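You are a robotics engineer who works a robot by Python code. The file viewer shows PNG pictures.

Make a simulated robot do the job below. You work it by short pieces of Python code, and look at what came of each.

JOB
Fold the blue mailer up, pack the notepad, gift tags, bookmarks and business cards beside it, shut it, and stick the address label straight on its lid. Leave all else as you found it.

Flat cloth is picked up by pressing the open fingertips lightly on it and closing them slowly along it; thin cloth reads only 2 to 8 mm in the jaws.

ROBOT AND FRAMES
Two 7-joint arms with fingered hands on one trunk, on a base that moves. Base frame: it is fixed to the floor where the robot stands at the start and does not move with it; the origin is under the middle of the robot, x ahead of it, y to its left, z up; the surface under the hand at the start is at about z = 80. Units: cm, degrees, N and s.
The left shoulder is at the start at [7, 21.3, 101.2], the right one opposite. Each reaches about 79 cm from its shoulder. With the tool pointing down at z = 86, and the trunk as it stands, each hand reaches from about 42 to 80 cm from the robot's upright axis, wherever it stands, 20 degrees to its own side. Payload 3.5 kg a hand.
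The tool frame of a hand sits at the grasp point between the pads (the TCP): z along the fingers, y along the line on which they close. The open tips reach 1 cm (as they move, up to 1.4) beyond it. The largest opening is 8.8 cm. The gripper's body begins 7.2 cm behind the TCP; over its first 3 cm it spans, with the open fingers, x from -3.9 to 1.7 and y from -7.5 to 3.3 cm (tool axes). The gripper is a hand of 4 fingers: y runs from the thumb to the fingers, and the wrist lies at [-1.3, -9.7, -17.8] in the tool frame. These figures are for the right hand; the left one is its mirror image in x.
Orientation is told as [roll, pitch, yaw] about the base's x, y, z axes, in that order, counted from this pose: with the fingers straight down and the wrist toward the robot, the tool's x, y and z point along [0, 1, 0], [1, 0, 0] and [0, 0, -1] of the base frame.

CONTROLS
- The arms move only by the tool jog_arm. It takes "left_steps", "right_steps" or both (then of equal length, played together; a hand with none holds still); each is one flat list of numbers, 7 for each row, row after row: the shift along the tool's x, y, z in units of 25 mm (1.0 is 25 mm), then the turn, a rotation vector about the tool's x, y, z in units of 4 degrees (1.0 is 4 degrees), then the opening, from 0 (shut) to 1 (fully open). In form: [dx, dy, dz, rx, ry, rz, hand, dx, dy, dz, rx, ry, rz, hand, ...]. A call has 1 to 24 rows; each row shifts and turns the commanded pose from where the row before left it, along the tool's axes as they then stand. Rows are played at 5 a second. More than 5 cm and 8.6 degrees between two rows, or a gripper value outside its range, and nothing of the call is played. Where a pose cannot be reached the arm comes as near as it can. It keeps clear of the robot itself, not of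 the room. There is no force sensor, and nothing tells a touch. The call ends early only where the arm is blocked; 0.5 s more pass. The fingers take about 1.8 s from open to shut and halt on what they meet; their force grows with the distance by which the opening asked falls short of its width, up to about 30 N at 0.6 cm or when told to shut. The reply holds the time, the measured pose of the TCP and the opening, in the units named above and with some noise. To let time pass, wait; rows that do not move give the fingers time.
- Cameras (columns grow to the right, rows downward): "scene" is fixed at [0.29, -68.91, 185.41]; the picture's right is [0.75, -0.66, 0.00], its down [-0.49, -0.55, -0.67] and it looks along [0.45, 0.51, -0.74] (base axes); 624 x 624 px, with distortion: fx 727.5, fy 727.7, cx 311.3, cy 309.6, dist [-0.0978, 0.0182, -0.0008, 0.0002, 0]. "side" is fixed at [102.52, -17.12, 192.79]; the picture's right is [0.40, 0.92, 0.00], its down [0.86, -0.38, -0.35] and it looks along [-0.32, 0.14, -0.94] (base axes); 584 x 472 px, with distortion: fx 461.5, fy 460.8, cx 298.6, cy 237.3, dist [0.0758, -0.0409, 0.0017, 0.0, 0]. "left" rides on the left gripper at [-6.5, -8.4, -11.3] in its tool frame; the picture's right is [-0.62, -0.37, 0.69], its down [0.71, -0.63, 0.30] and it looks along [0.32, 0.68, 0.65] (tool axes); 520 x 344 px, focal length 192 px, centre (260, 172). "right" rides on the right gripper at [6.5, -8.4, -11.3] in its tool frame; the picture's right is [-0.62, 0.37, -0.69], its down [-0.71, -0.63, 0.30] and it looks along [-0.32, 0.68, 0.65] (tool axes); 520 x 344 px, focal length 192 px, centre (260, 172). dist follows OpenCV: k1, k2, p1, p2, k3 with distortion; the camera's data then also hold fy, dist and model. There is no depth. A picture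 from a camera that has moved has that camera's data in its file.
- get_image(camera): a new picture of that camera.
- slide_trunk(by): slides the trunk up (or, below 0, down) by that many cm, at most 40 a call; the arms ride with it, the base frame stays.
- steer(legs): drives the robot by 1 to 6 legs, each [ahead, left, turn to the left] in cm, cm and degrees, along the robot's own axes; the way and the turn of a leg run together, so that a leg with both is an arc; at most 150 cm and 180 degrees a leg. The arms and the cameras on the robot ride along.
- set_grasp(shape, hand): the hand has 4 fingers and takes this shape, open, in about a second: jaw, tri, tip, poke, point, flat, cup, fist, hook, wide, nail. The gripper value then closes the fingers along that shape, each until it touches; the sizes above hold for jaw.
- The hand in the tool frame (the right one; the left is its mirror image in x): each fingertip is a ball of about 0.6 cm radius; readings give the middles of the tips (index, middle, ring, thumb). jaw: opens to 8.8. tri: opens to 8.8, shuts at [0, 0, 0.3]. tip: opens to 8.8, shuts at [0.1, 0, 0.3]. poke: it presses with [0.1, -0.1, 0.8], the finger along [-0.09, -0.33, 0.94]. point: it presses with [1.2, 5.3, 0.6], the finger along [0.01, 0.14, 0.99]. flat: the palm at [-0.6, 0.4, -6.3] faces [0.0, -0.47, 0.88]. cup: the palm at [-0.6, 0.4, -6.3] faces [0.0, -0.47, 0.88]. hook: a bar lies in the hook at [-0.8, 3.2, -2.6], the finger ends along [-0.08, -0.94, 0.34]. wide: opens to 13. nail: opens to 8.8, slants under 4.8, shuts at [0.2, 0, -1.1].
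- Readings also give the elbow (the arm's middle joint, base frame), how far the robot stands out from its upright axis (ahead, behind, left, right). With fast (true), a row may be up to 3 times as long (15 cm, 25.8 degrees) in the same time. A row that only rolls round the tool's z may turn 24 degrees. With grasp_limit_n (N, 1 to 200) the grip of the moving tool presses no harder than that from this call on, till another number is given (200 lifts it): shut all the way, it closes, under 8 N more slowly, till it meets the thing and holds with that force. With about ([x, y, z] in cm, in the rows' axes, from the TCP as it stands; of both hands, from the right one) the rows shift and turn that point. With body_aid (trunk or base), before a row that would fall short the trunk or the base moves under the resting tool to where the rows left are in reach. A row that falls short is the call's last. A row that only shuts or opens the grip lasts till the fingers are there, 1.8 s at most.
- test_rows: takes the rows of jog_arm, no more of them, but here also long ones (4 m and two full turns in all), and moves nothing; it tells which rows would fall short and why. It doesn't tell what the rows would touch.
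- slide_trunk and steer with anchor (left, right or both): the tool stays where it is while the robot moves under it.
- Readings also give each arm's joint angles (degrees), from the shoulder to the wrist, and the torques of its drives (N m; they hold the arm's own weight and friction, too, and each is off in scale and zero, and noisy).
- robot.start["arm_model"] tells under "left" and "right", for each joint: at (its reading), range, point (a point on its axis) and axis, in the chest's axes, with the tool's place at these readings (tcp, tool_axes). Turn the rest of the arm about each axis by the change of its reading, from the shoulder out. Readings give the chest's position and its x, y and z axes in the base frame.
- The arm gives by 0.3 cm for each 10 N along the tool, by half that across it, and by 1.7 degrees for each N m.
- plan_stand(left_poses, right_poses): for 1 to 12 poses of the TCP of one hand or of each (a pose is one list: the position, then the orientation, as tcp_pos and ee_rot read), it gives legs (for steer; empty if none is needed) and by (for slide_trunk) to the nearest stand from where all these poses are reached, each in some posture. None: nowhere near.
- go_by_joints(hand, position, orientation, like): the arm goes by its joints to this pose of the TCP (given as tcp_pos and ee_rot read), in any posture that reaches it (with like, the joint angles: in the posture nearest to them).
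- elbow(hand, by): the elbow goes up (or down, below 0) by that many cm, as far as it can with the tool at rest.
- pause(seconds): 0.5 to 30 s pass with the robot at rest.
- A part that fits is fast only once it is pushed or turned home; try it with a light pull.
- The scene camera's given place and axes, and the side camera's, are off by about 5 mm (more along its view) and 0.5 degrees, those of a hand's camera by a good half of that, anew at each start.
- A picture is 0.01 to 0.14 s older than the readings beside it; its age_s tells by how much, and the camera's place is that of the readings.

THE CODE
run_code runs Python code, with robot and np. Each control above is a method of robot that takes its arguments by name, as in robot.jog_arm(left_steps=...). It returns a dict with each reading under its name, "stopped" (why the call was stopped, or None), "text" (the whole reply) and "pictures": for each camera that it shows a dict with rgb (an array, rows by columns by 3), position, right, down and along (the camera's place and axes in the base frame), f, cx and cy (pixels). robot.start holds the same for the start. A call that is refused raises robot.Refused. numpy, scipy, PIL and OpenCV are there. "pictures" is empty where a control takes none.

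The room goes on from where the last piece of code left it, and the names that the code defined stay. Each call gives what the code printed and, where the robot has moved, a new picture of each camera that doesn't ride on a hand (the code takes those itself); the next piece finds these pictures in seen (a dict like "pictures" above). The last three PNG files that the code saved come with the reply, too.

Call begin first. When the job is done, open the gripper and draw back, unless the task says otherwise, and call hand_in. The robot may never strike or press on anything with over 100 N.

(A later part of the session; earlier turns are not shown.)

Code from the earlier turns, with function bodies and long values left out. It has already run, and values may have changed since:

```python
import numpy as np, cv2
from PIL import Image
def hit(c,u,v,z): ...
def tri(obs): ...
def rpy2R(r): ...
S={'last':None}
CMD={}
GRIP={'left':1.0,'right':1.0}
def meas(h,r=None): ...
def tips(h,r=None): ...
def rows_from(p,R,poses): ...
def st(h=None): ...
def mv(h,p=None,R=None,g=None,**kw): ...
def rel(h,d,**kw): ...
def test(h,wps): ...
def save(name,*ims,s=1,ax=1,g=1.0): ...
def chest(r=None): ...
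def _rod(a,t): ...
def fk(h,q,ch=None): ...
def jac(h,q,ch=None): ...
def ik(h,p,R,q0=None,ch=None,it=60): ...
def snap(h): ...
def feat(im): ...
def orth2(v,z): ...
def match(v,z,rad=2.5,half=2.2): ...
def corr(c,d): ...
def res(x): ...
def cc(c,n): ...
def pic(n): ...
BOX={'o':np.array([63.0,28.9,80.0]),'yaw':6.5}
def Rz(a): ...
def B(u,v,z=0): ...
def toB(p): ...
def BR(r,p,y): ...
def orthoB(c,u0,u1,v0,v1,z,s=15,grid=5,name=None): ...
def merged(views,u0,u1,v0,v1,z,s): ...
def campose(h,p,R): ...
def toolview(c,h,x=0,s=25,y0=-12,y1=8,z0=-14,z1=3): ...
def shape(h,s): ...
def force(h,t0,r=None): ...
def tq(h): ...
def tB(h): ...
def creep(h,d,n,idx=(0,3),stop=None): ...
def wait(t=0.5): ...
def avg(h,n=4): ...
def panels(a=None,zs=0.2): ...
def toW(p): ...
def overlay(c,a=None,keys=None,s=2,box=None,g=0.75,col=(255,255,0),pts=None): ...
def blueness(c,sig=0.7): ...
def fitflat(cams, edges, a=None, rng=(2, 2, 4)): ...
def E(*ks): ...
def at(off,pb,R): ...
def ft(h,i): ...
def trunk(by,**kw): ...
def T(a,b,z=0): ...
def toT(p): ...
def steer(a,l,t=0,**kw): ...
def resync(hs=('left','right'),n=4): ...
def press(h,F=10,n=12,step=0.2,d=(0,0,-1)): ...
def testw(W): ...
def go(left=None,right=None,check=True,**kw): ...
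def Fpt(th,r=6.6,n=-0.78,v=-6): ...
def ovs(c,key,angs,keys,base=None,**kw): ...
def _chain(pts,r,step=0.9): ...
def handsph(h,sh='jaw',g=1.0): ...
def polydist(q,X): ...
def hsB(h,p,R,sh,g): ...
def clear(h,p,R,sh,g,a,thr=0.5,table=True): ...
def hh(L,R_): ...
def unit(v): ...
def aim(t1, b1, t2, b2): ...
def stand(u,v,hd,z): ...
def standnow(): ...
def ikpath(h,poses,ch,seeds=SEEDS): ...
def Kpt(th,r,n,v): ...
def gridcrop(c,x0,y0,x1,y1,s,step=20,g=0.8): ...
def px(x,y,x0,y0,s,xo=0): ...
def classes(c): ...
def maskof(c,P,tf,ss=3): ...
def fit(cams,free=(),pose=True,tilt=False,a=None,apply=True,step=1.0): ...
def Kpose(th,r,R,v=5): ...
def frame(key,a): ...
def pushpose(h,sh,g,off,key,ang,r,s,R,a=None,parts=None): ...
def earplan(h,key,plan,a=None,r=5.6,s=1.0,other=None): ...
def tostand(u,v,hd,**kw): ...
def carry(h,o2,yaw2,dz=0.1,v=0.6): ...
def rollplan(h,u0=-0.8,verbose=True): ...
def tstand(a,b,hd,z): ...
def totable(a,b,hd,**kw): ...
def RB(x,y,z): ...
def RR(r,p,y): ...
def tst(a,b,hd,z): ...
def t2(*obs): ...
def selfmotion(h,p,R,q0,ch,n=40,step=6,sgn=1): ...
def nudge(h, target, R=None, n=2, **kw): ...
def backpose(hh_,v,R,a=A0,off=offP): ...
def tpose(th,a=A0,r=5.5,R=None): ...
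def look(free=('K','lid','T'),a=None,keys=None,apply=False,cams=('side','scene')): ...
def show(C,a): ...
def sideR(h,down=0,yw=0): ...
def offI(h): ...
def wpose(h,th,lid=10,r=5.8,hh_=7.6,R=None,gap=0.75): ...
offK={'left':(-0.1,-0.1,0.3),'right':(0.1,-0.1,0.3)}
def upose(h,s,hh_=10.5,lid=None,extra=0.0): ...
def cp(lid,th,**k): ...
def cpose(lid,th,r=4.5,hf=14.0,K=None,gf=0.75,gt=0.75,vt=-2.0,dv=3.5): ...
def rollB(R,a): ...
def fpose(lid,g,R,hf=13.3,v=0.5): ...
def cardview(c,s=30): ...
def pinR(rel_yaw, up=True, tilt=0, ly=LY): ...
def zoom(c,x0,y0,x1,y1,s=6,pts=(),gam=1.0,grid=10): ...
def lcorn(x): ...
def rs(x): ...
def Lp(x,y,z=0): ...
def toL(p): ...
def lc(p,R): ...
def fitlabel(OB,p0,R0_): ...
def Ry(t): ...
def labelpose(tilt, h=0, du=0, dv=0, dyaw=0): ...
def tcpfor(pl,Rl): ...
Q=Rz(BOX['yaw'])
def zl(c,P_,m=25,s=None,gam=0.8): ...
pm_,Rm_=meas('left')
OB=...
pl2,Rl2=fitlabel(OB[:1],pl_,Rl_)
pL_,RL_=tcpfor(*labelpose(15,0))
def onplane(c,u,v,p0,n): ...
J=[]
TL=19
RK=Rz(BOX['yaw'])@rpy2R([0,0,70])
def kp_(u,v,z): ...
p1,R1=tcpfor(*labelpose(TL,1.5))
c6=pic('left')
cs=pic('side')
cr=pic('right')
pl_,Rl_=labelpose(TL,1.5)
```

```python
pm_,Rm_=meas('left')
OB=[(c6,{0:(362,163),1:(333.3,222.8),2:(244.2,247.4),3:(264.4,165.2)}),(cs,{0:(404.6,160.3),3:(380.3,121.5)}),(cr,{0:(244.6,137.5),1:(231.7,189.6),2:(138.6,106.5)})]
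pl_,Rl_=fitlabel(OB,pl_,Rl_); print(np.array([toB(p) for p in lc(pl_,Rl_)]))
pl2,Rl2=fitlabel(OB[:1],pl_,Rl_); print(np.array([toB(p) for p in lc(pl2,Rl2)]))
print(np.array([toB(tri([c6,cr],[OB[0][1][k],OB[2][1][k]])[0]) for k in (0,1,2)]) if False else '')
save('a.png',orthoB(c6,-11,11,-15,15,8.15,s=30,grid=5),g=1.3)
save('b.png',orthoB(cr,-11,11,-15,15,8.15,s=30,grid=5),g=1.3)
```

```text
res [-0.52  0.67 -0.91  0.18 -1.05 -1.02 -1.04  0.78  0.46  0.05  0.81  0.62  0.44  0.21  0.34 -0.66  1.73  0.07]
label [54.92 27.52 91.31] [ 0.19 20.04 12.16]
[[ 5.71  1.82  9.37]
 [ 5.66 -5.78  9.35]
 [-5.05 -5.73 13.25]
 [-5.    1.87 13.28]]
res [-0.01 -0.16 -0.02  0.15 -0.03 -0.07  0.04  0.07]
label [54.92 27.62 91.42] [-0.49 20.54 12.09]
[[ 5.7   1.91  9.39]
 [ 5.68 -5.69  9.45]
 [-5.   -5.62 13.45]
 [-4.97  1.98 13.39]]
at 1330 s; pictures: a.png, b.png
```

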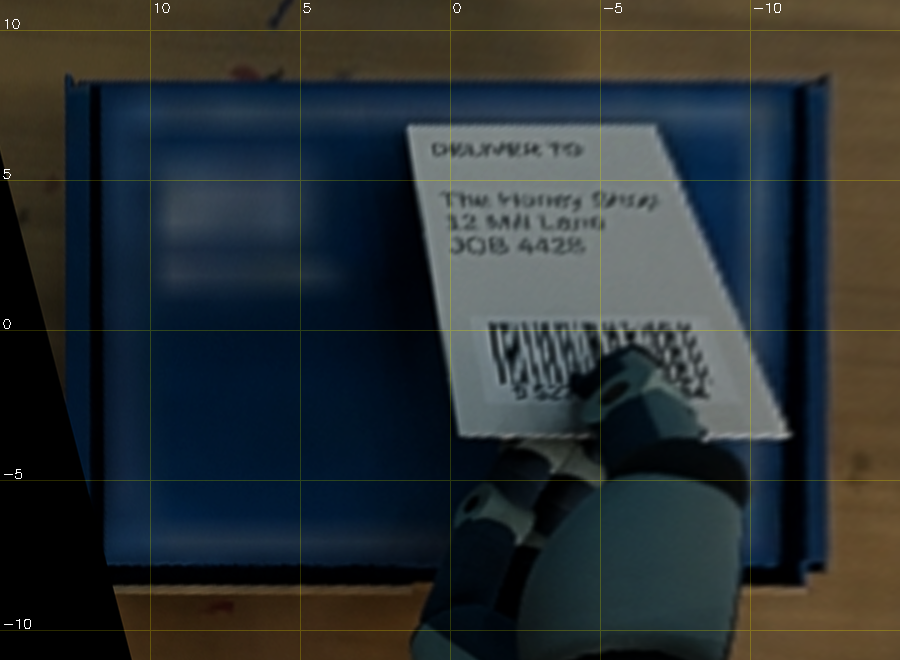

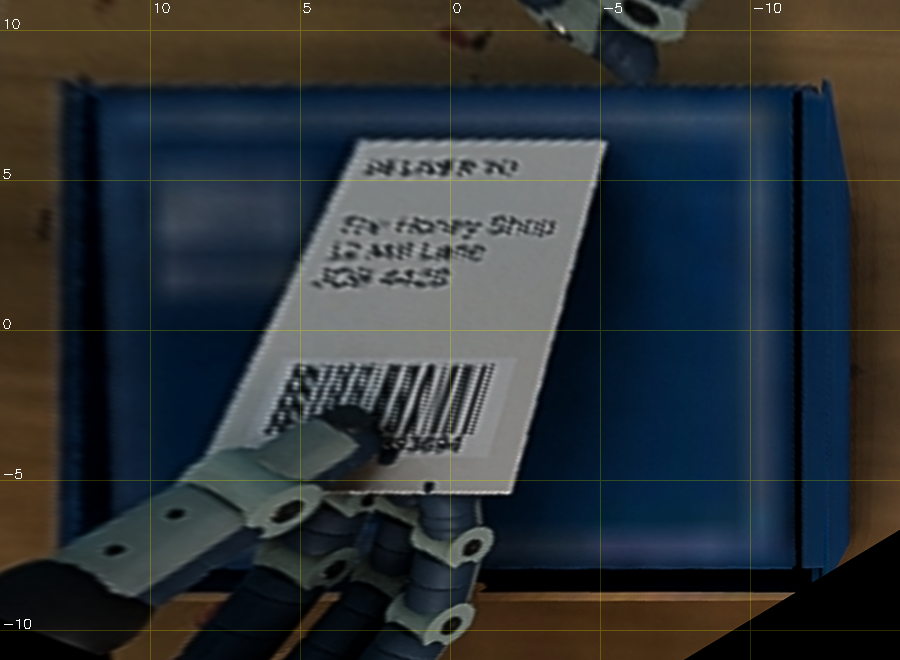

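```python
p_,R_=CMD['left']
p1=p_+Q@[0.1,-0.1,-1.25]; R1=Rz(0.25)@R_
go(left=[(p1,R1,0.0)],v=0.25,quiet=True)
wait(0.6); st('left'); print(toB(meas('left')[0]))
c6=pic('left'); cr=pic('right')
save('a.png',orthoB(c6,-11,11,-15,15,8.15,s=30,grid=5),g=0.8)
save('b.png',orthoB(cr,-11,11,-15,15,8.15,s=30,grid=5),g=0.8)
Image.fromarray(zl(c6,lc(*labelpose(TL,0)))).save('c.png')
```

```text
L [50.51 26.71 91.67] [ -8.7  69.9 158.3] w 0.0 err [-0.05  0.02 -0.04] 0.3 q [94, 15, 71, 99, 49, 24, 129]
[-4.16 -1.79 11.67]
[[363.6, 163.7], [334.6, 223.1], [244.9, 245.0], [264.7, 165.2]]
at 1332 s; pictures: scene, side, a.png, b.png, c.png
```

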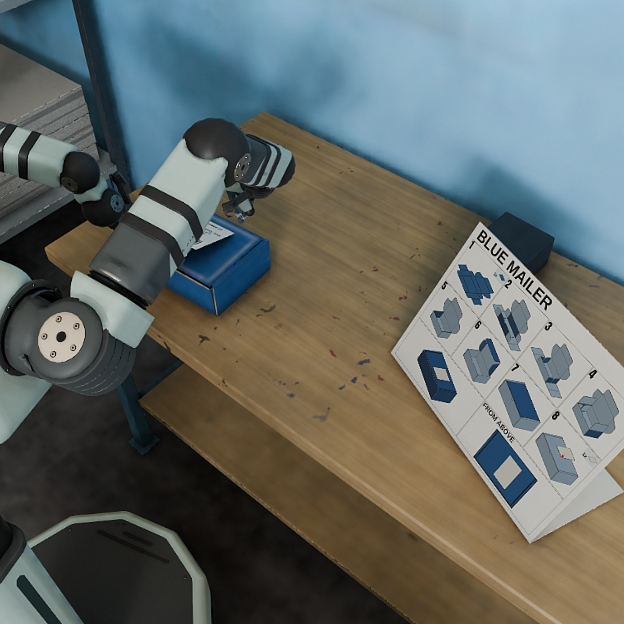

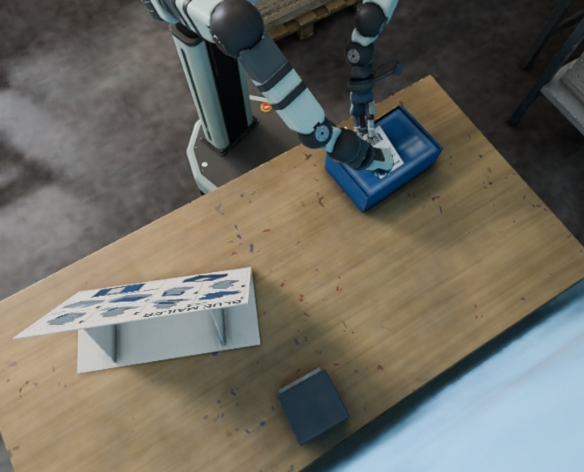

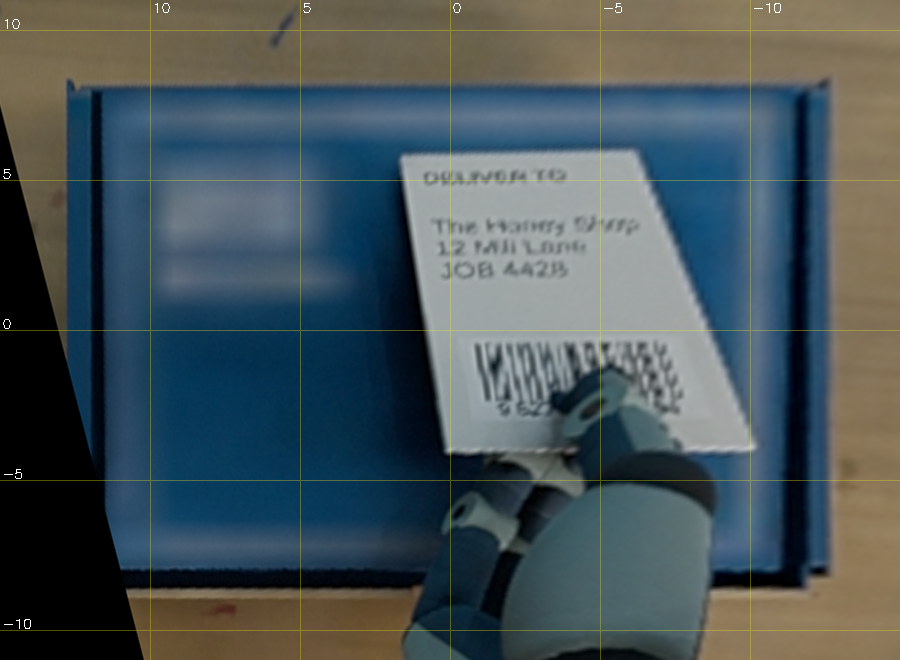

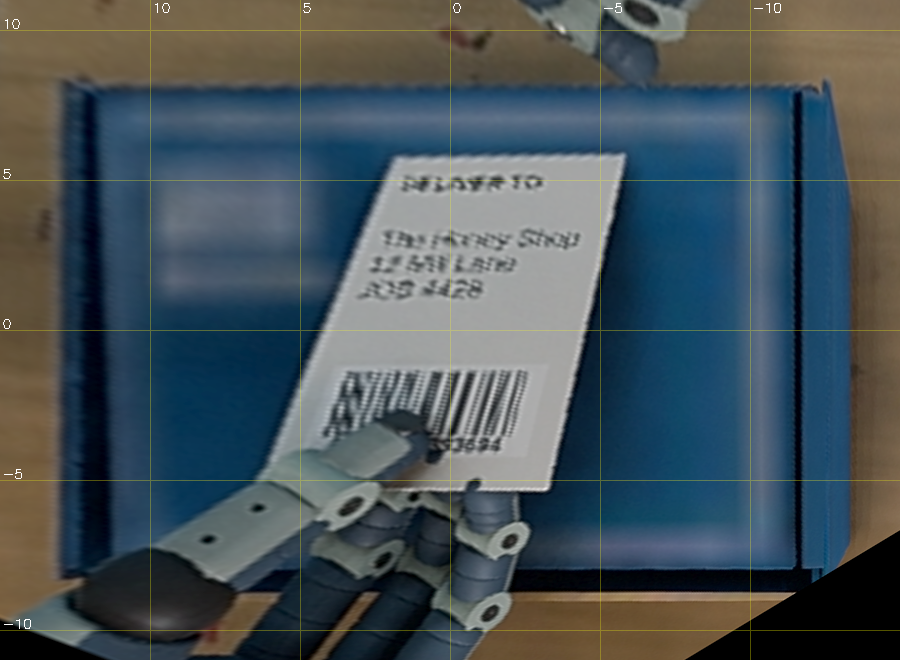

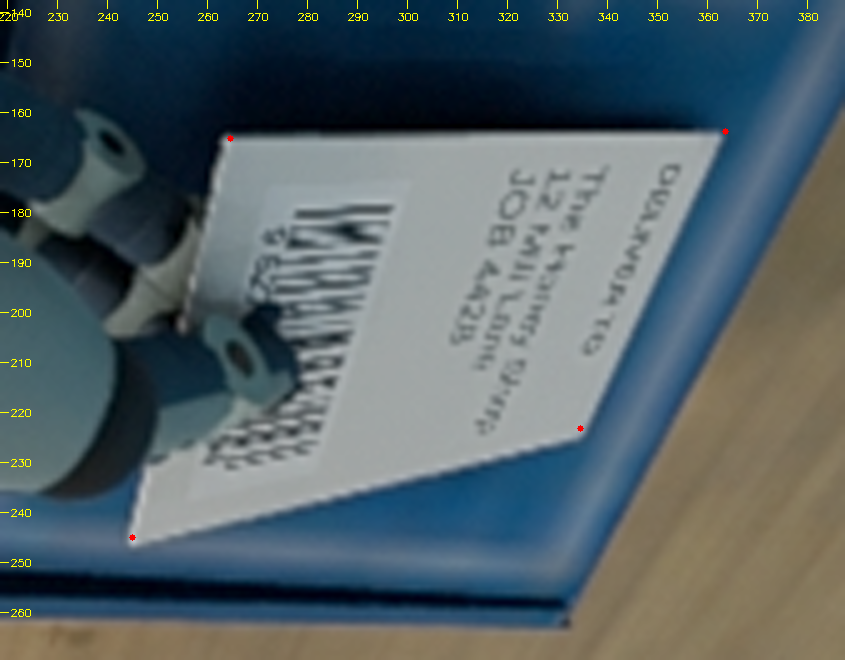

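```python
go(right=[(kp_(4.5,-2.1,12),RK,1.0),(kp_(4.5,-2.1,9.9),RK,1.0)],v=0.8,quiet=True)
wait(0.5)
e_=tips('right')[0]-B(4.5,-2.1,9.9); print(toB(tips('right')[0]))
def kz(u,v,z): return kp_(u,v,z)-e_*[1,1,0]
go(right=[(kz(4.5,-2.1,9.7),RK,1.0)],v=0.3,quiet=True); wait(0.5)
t0=tq('right'); t0l=tq('left')
for z in (9.5,9.35,9.2,9.1):
    go(right=[(kz(4.5,-2.1,z),RK,1.0)],v=0.2,quiet=True)
    print(z,toB(tips('right')[0]),S['last']['right_fingertips'][0],force('right',t0),toB(meas('left')[0]))
c6=pic('left'); cr=pic('right')
Image.fromarray(zl(c6,lc(*labelpose(TL,0)))).save('a.png')
Image.fromarray(zl(cr,lc(*labelpose(TL,0)))).save('b.png')
```

```text
[ 4.71 -2.21  9.83]
9.5 [ 4.55 -2.18  9.49] [0.2, 0.01, 0.32] [-0.54 -0.4   0.54] [-4.15 -1.77 11.68]
9.35 [ 4.41 -2.1   9.32] [0.2, 0.01, 0.32] [-0.32 -0.59  0.83] [-4.16 -1.77 11.68]
9.2 [ 4.5  -2.02  9.23] [0.2, 0.01, 0.32] [-0.51 -1.04  2.8 ] [-4.16 -1.77 11.68]
9.1 [ 4.44 -2.13  9.32] [0.2, -0.05, 0.19] [0.15 0.16 3.51] [-4.17 -1.77 11.68]
[[363.6, 163.9], [334.6, 223.3], [245.1, 245.2], [264.8, 165.6]]
[[256.1, 175.4], [241.4, 258.5], [72.1, 188.5], [162.9, 68.0]]
at 1339 s; pictures: scene, side, a.png, b.png
```

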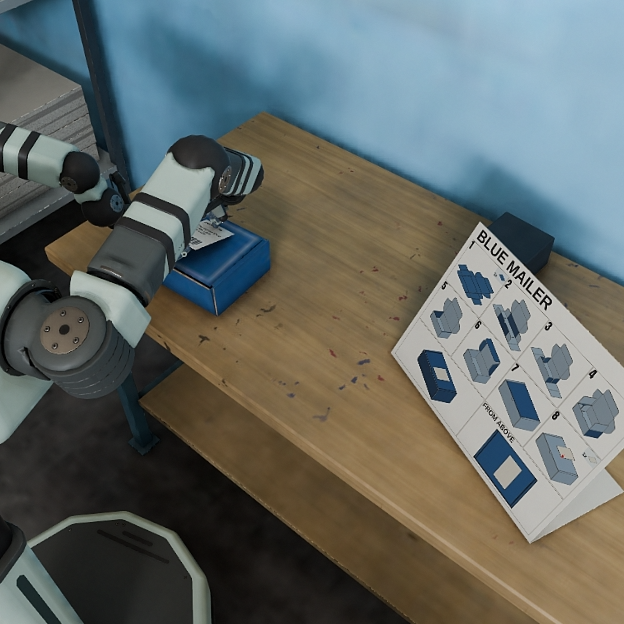

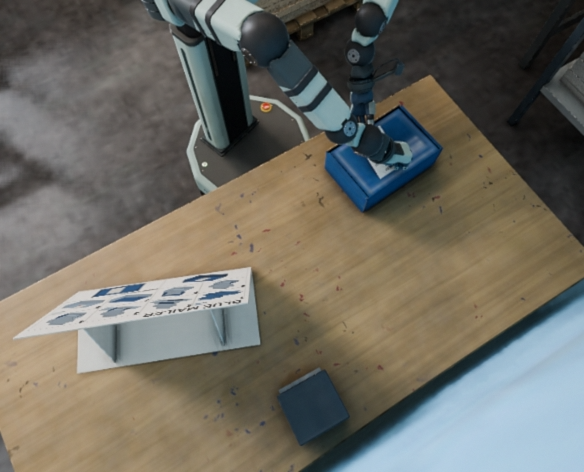

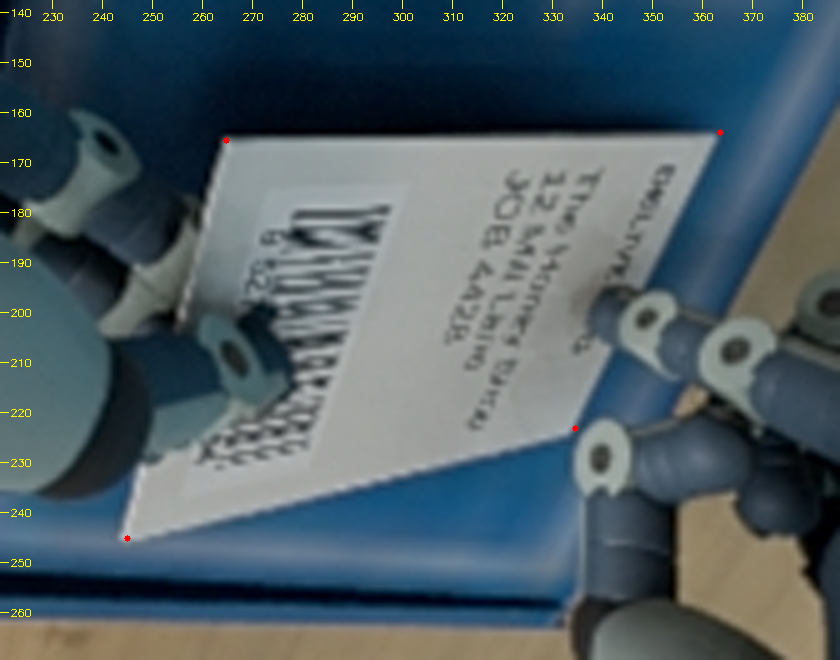

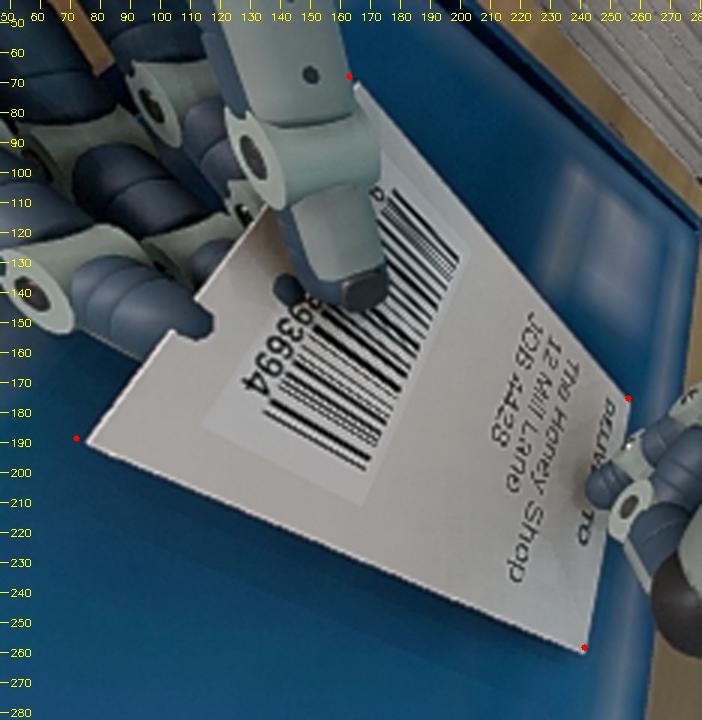

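```python
p_,R_=CMD['left']
go(left=[(p_+[0,0,0.1],R_,0.12)],quiet=True); wait(0.7)
print(S['last']['left_fingertips'],S['last']['right_fingertips'][0],force('right',t0),toB(meas('left')[0]))
c6=pic('left'); cr=pic('right')
Image.fromarray(zl(c6,lc(*labelpose(TL,0)))).save('a.png')
Image.fromarray(zl(cr,lc(*labelpose(TL,0)))).save('b.png')
```

```text
[[-0.48, 1.04, 0.26], [0.88, 0.88, 0.27], [2.38, 0.6, -0.03], [-0.03, -1.04, 0.31]] [0.15, 0.12, 0.28] [ 0.33 -0.31  3.15] [-4.15 -1.93 11.68]
[[361.8, 162.8], [333.2, 222.0], [243.9, 243.5], [263.2, 164.0]]
[[256.9, 175.1], [242.4, 257.9], [74.9, 187.8], [164.3, 67.8]]
at 1341 s; pictures: scene, side, a.png, b.png
```

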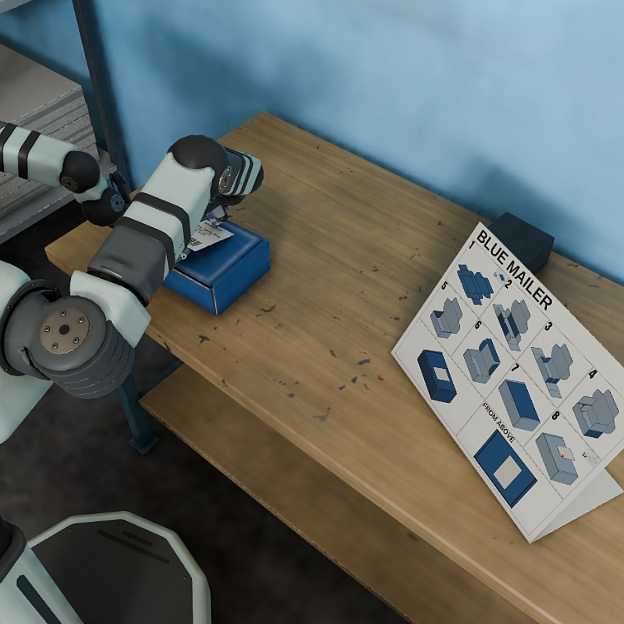

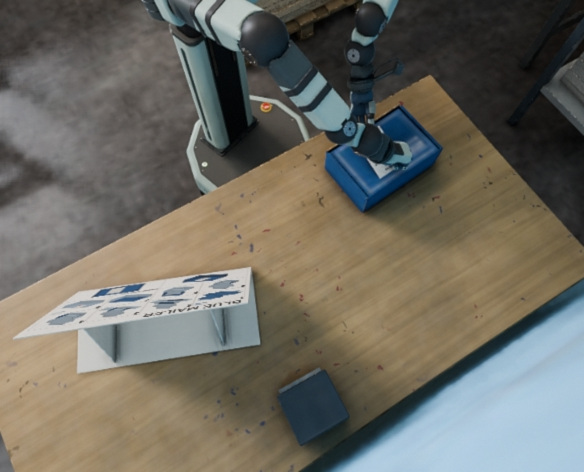

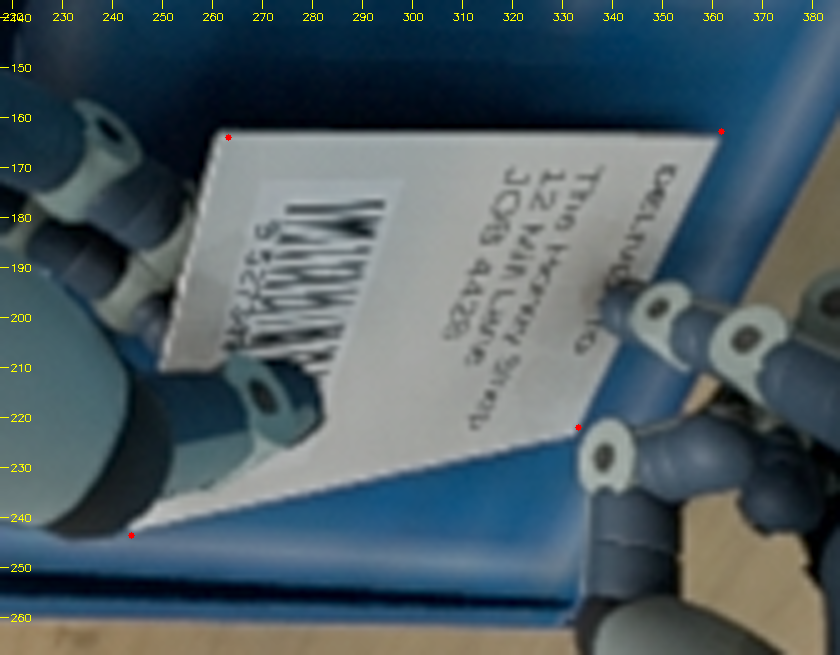

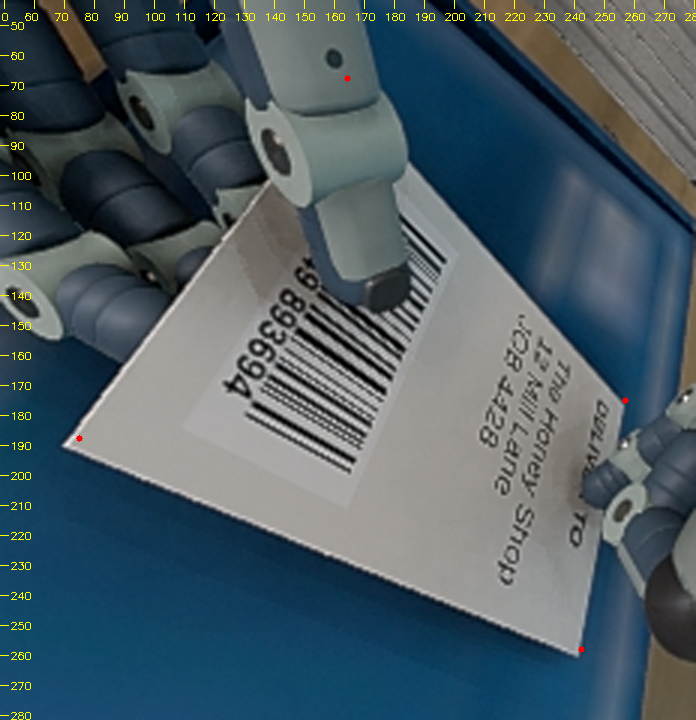

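```python
p_,R_=CMD['left']
go(left=[(p_+Q@[-1.0,0,0.05],R_,0.12)],right=[(kz(4.5,-2.1,9.02),RK,1.0)],v=0.2,quiet=True); wait(0.5)
print(S['last']['left_fingertips'],S['last']['right_fingertips'][0],force('right',t0),toB(meas('left')[0]))
c6=pic('left'); cr=pic('right')
Image.fromarray(zl(c6,lc(*labelpose(TL,0)))).save('a.png')
Image.fromarray(zl(cr,lc(*labelpose(TL,0)))).save('b.png')
```

```text
[[-0.48, 1.04, 0.26], [0.88, 0.88, 0.27], [2.38, 0.6, -0.03], [-0.03, -1.04, 0.31]] [0.25, -0.01, 0.33] [ 0.74 -0.13  2.3 ] [-5.03 -1.8  11.68]
[[369.1, 165.3], [339.7, 223.6], [253.5, 245.2], [274.7, 167.4]]
[[258.1, 176.3], [244.1, 258.7], [81.5, 190.9], [167.2, 71.3]]
at 1343 s; pictures: scene, side, a.png, b.png
```

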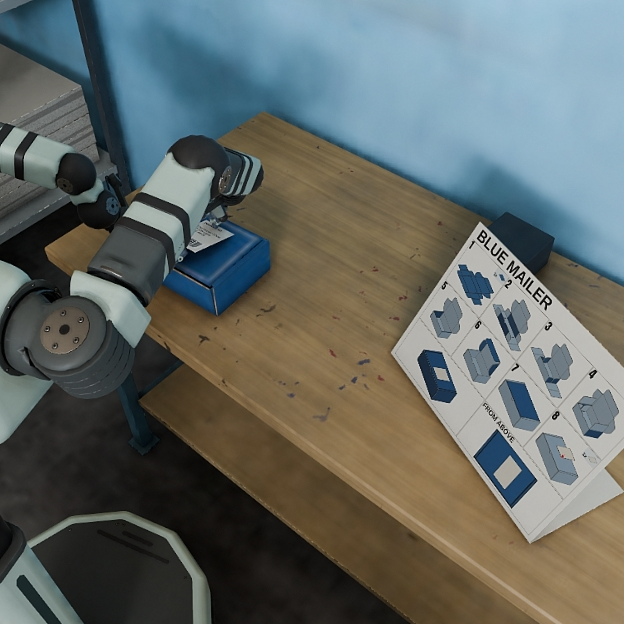

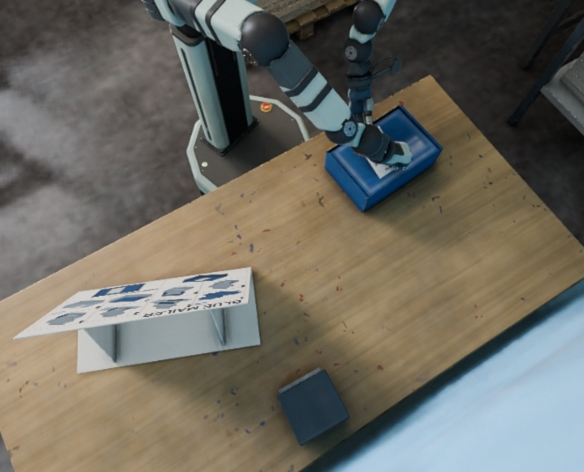

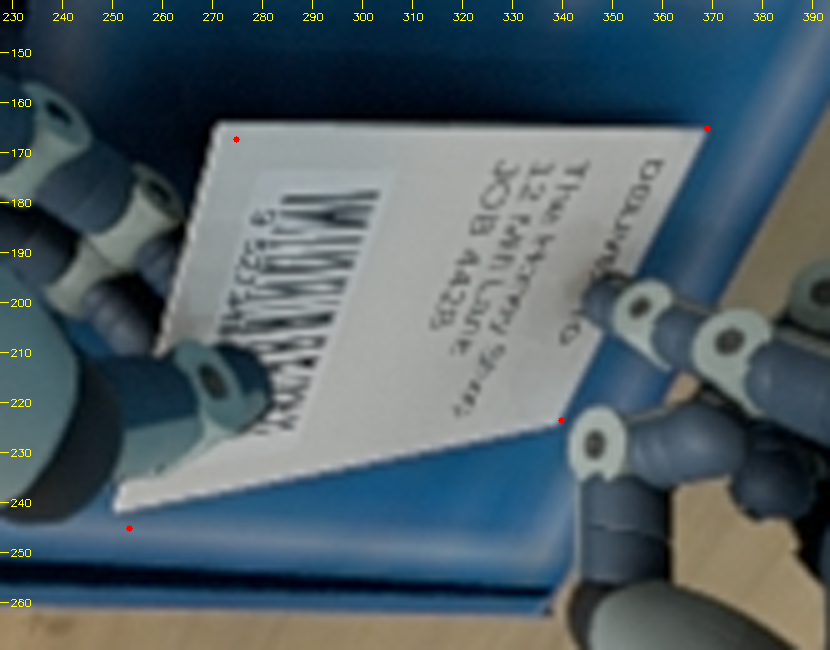

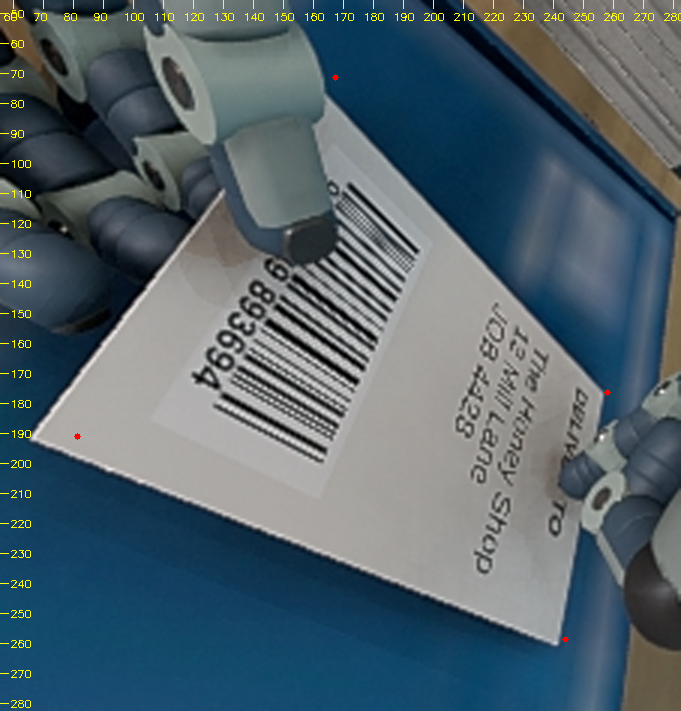

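```python
p_,R_=CMD['left']
go(left=[(p_+Q@[-0.6,0,-0.1],R_,0.12),(p_+Q@[-1.3,0,-0.1],R_,0.12),(p_+Q@[-2.5,0,0.3],R_,0.12)],right=[(kz(4.5,-2.1,8.92),RK,1.0),(kz(4.5,-2.1,8.8),RK,1.0),(kz(4.5,-2.1,8.78),RK,1.0)],v=0.2,quiet=True); wait(0.5)
print(S['last']['left_fingertips'],S['last']['right_fingertips'][0],force('right',t0),toB(meas('left')[0]))
c6=pic('left'); cr=pic('right')
save('a.png',orthoB(c6,-11,11,-15,15,8.2,s=30,grid=5),g=0.8)
save('b.png',orthoB(cr,-11,11,-15,15,8.2,s=30,grid=5),g=0.8)
Image.fromarray(zl(cr,lc(*labelpose(0,0)))).save('c.png')
```

```text
[[-0.52, 1.18, 0.41], [0.89, 1.15, 0.29], [2.37, 1.12, -0.01], [-0.01, -1.21, 0.17]] [0.26, -0.11, 0.17] [-0.   -0.06  0.16] [-7.61 -1.85 12.22]
[[260.7, 175.0], [247.2, 258.1], [59.3, 202.3], [139.6, 96.8]]
at 1347 s; pictures: scene, side, a.png, b.png, c.png
```

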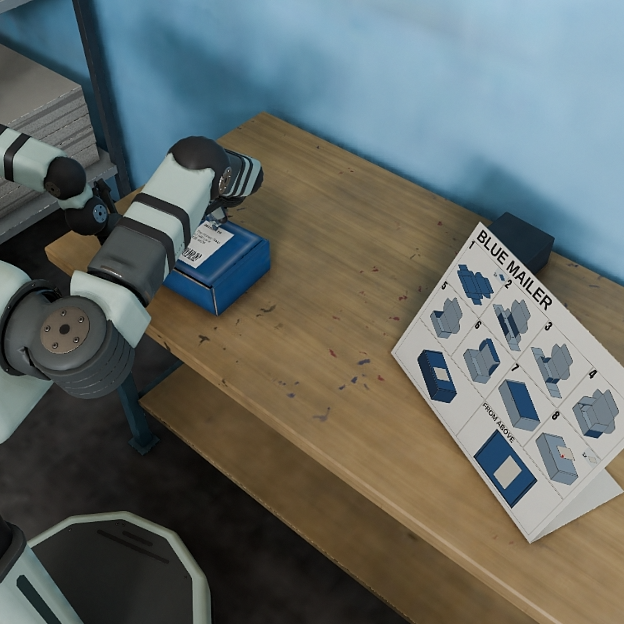

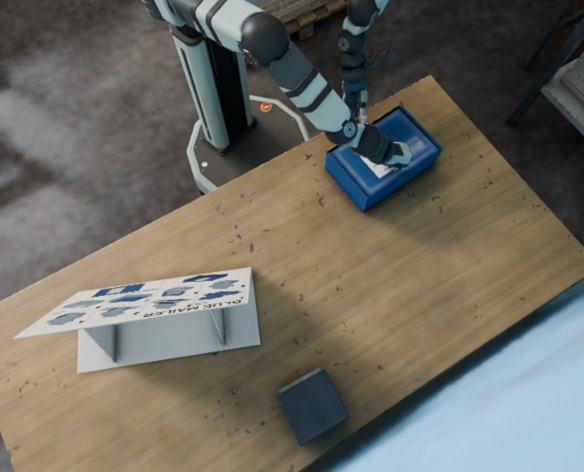

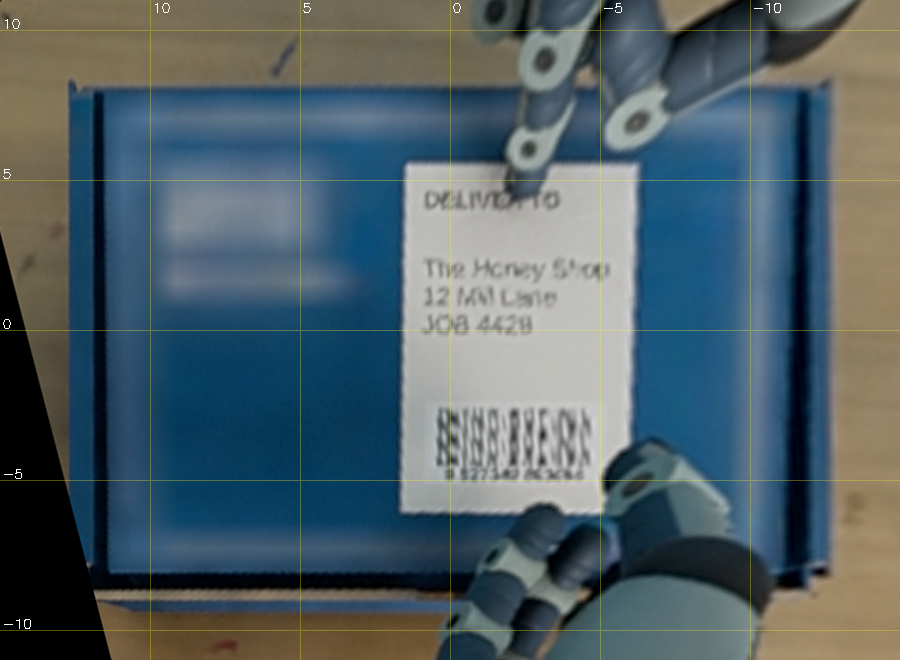

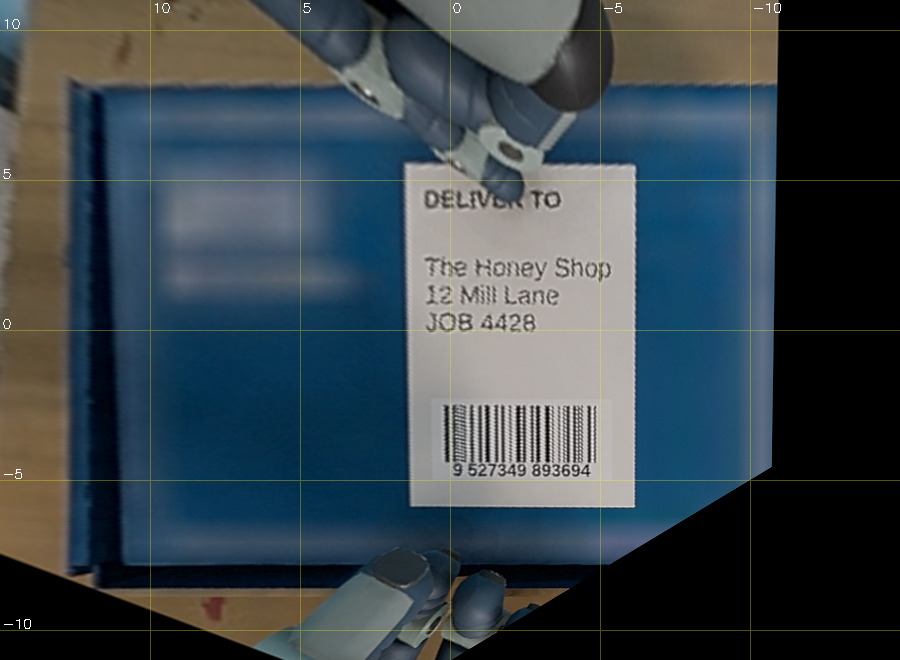

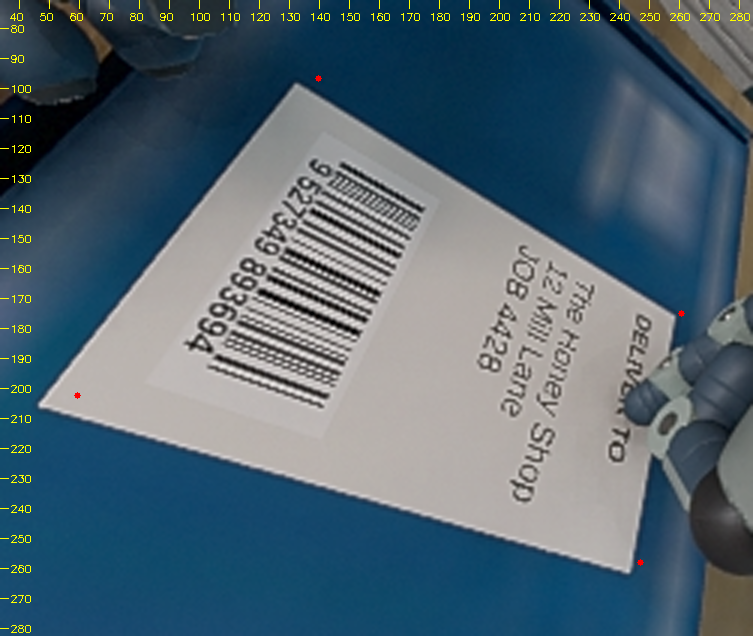

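```python
p_,R_=CMD['left']
go(left=[(p_+Q@[-2,2,3],R_,0.12),(p_+Q@[-3,14,8],Rz(10)@R_,0.3)],v=1.2,quiet=True)
def dab(u,v,F=6,z0=9.1,hold=0.8,zmin=7.9,lift=True,R=None):
    go(right=[(kz(u,v,z0+0.7),RK,1.0),(kz(u,v,z0),RK,1.0)],v=0.6,quiet=True)
    t0=tq('right'); z=z0; log=[]
    z=8.85
    while z>zmin:
        z-=0.12
        go(right=[(kz(u,v,z),RK,1.0)],v=0.2,quiet=True)
        f=force('right',t0); log.append((round(z,2),round(float(f[2]),1)))
        if f[2]>F: break
    wait(hold); f=force('right',t0)
    print((u,v),log,'held',f,'tip',toB(tips('right')[0]))
    if lift: go(right=[(kz(u,v,z0+0.7),RK,1.0)],v=0.5,quiet=True)
go(right=[(kz(4.5,-2.1,9.5),RK,1.0)],v=0.4,quiet=True)
dab(4.2,-2.3); dab(-0.2,-2.3)
cr=pic('right')
save('b.png',orthoB(cr,-11,11,-15,15,8.2,s=30,grid=5),g=0.8)
```

```text
(4.2, -2.3) [(8.73, 1.2), (8.61, 3.0), (8.49, 4.9), (8.37, 5.5), (8.25, 9.5)] held [-1.64  0.3   9.36] tip [ 4.16 -2.23  8.77]
(-0.2, -2.3) [(8.73, -0.0), (8.61, -0.2), (8.49, 0.2), (8.37, 1.7), (8.25, 3.5), (8.13, 5.0), (8.01, 6.9)] held [-1.08  0.56  6.98] tip [-0.42 -2.26  8.77]
at 1366 s; pictures: scene, side, b.png
```

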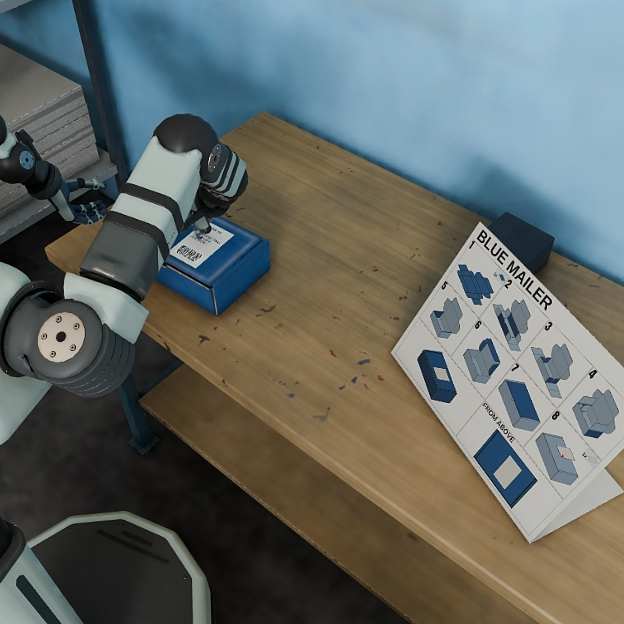

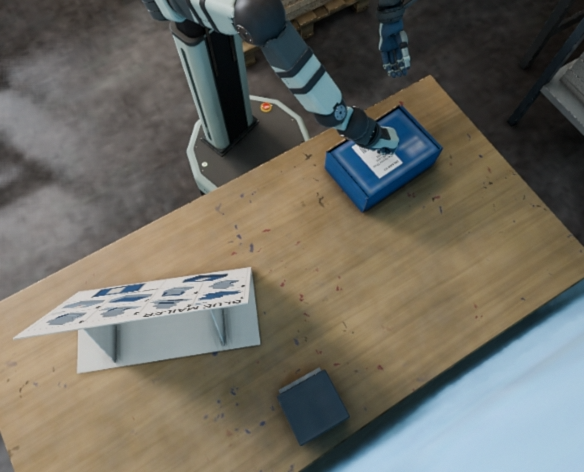

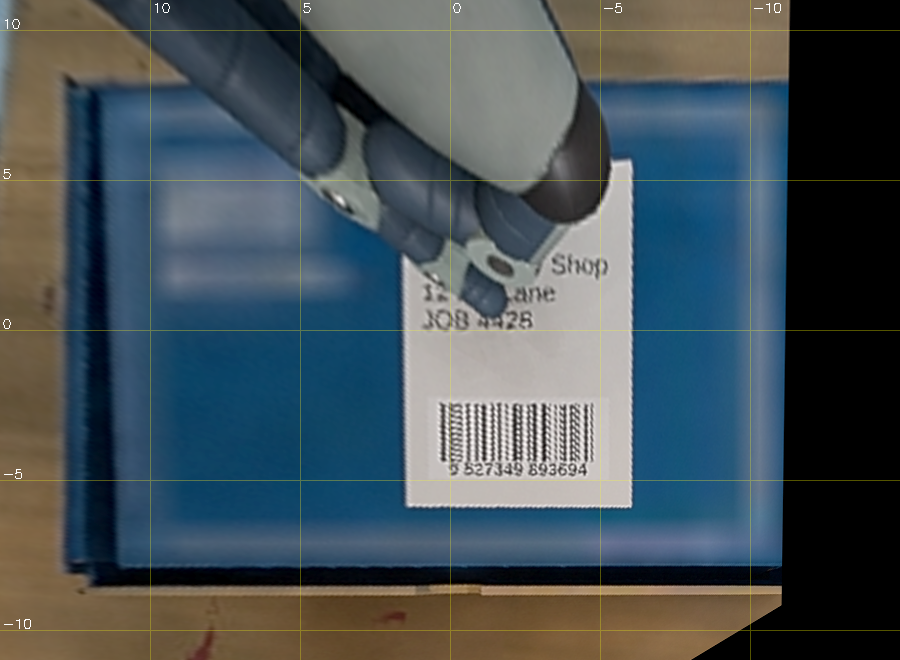

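```python
for u,v in [(-4.6,-2.3),(-4.6,0.3),(-0.2,0.3),(4.3,0.3),(4.3,-4.9),(-0.2,-4.9),(-4.6,-4.9)]:
    dab(u,v,F=6,zmin=7.7)
go(right=[(kz(1,-7,15),RK,1.0)],v=1,quiet=True); wait(0.5)
cr=pic('right'); c6=pic('left')
save('b.png',orthoB(cr,-11,11,-15,15,8.2,s=30,grid=5),g=0.8)
save('a.png',cr['rgb'],s=2)
```

```text
(-4.6, -2.3) [(8.73, 0.6), (8.61, 0.5), (8.49, 0.0), (8.37, 2.5), (8.25, 3.6), (8.13, 6.4)] held [0.79 0.03 5.35] tip [-4.84 -2.31  8.35]
(-4.6, 0.3) [(8.73, -0.3), (8.61, 1.4), (8.49, 2.1), (8.37, 2.1), (8.25, 4.7), (8.13, 6.1)] held [-0.01 -0.06  4.18] tip [-5.17  0.14  8.54]
(-0.2, 0.3) [(8.73, -0.2), (8.61, -1.2), (8.49, -0.1), (8.37, 0.8), (8.25, 3.2), (8.13, 3.1), (8.01, 7.4)] held [-1.17 -1.49  6.88] tip [-0.41  0.2   8.68]
(4.3, 0.3) [(8.73, 0.4), (8.61, 2.3), (8.49, 3.7), (8.37, 5.6), (8.25, 8.0)] held [0.3  0.06 6.84] tip [4.16 0.31 8.86]
(4.3, -4.9) [(8.73, 0.9), (8.61, 1.0), (8.49, 1.3), (8.37, 3.8), (8.25, 5.7), (8.13, 8.0)] held [-0.51  0.17  7.45] tip [ 4.19 -4.81  8.78]
(-0.2, -4.9) [(8.73, -0.7), (8.61, -0.7), (8.49, -0.0), (8.37, 0.8), (8.25, 3.0), (8.13, 4.3), (8.01, 6.7)] held [-0.24  1.27  5.9 ] tip [-0.41 -4.87  8.62]
(-4.6, -4.9) [(8.73, 1.5), (8.61, 1.6), (8.49, 1.7), (8.37, 1.6), (8.25, 3.2), (8.13, 6.5)] held [ 0.73 -0.07  5.16] tip [-4.68 -4.71  8.52]
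at 1423 s; pictures: scene, side, b.png, a.png
```

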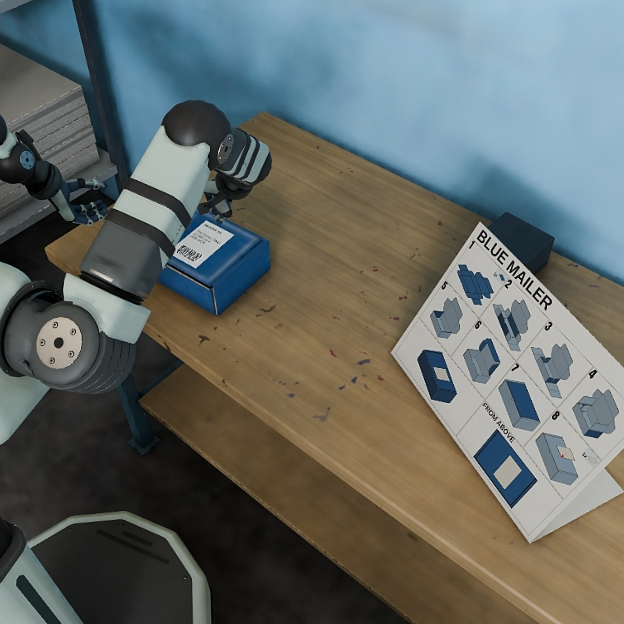

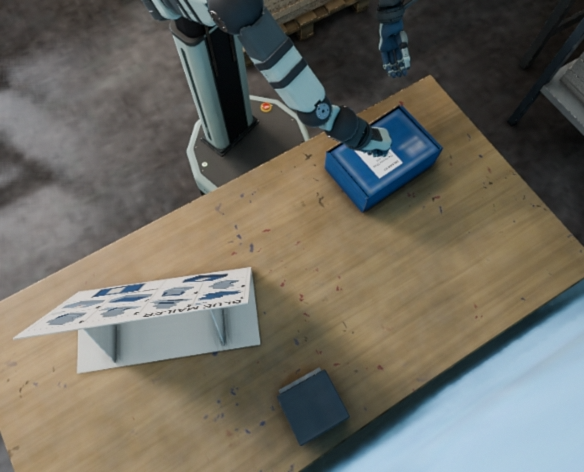

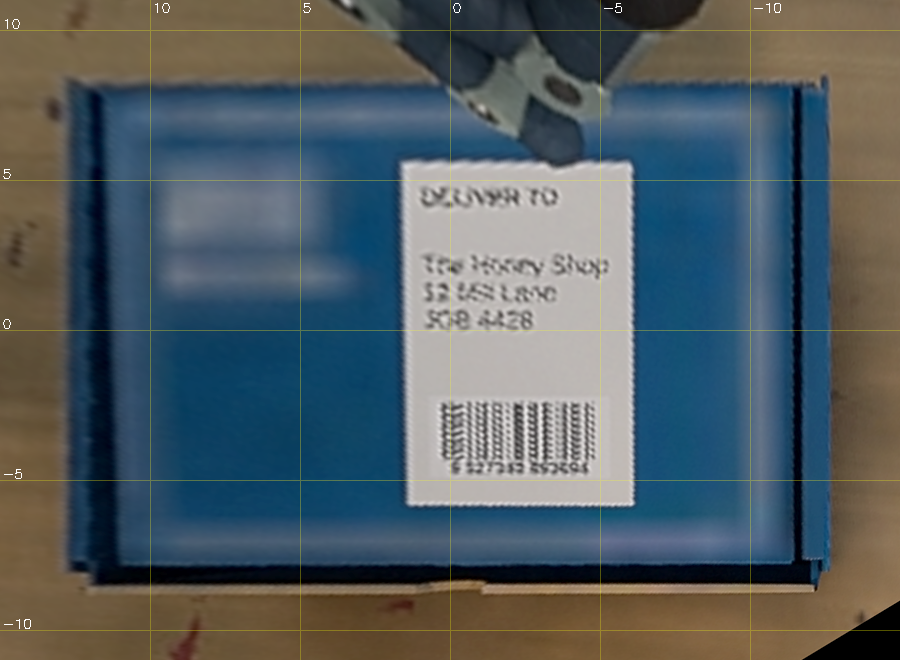

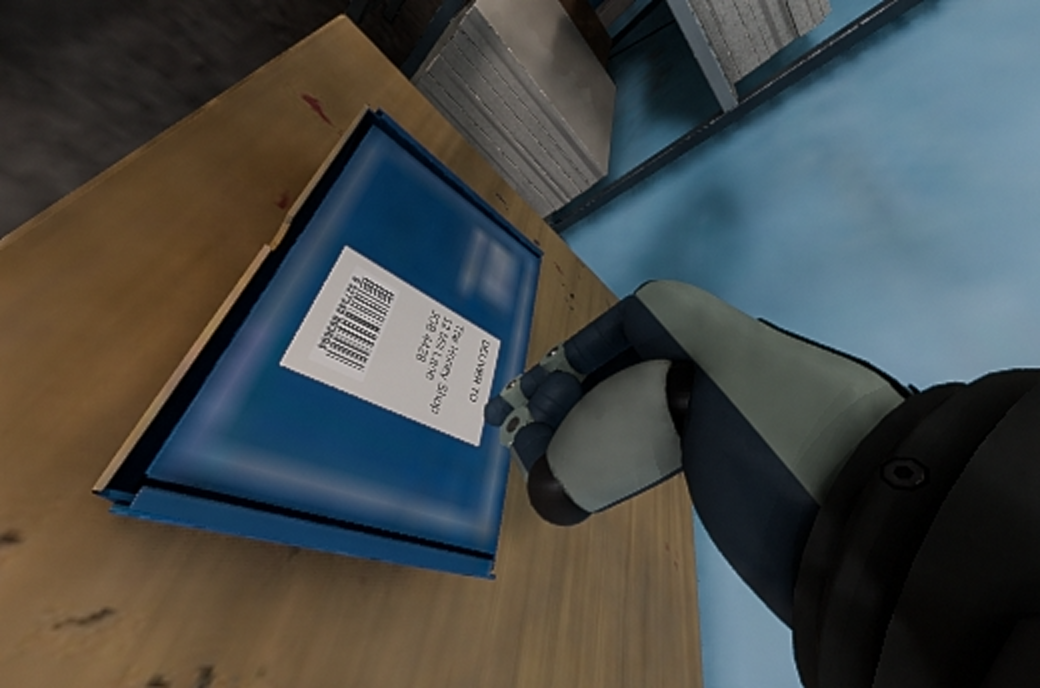

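```python
def lab_ortho():
    c=pic('left'); return orthoB(c,-11,11,-15,15,8.2,s=30,grid=5)
p_,R_=CMD['left']
pv,Rv=tcpfor(*labelpose(19,5,du=-6,dv=8))
go(left=[(pv,Rv,0.3)],v=1.2,quiet=True)
go(right=[(kz(-1,-2.3,11),RK,1.0)],v=1,quiet=True); wait(0.5)
i0=lab_ortho()
dab(-1,-2.3,F=4,lift=False)
t1=tq('right'); z_=toB(CMD['right'][0]+RK@offK['right'])[2]
go(right=[(kz(-0.2,-2.3,z_),RK,1.0)],v=0.15,quiet=True); print(force('right',t1),toB(tips('right')[0]))
go(right=[(kz(0.4,-2.3,z_),RK,1.0)],v=0.15,quiet=True); print(force('right',t1),toB(tips('right')[0]))
go(right=[(kz(0.2,-2.3,11),RK,1.0)],v=0.6,quiet=True); wait(0.5)
i1=lab_ortho()
save('a.png',i0,g=0.8); save('b.png',i1,g=0.8)
```

```text
(-1, -2.3) [(8.73, 0.1), (8.61, 0.1), (8.49, 0.1), (8.37, 0.4), (8.25, 3.5), (8.13, 6.2)] held [0.35 0.73 4.63] tip [-1.15 -2.44  8.8 ]
[-2.85 -0.85  1.55] [-0.36 -2.03  8.66]
[-3.7  -0.48  2.62] [ 0.24 -1.86  8.66]
at 1437 s; pictures: scene, side, a.png, b.png
```

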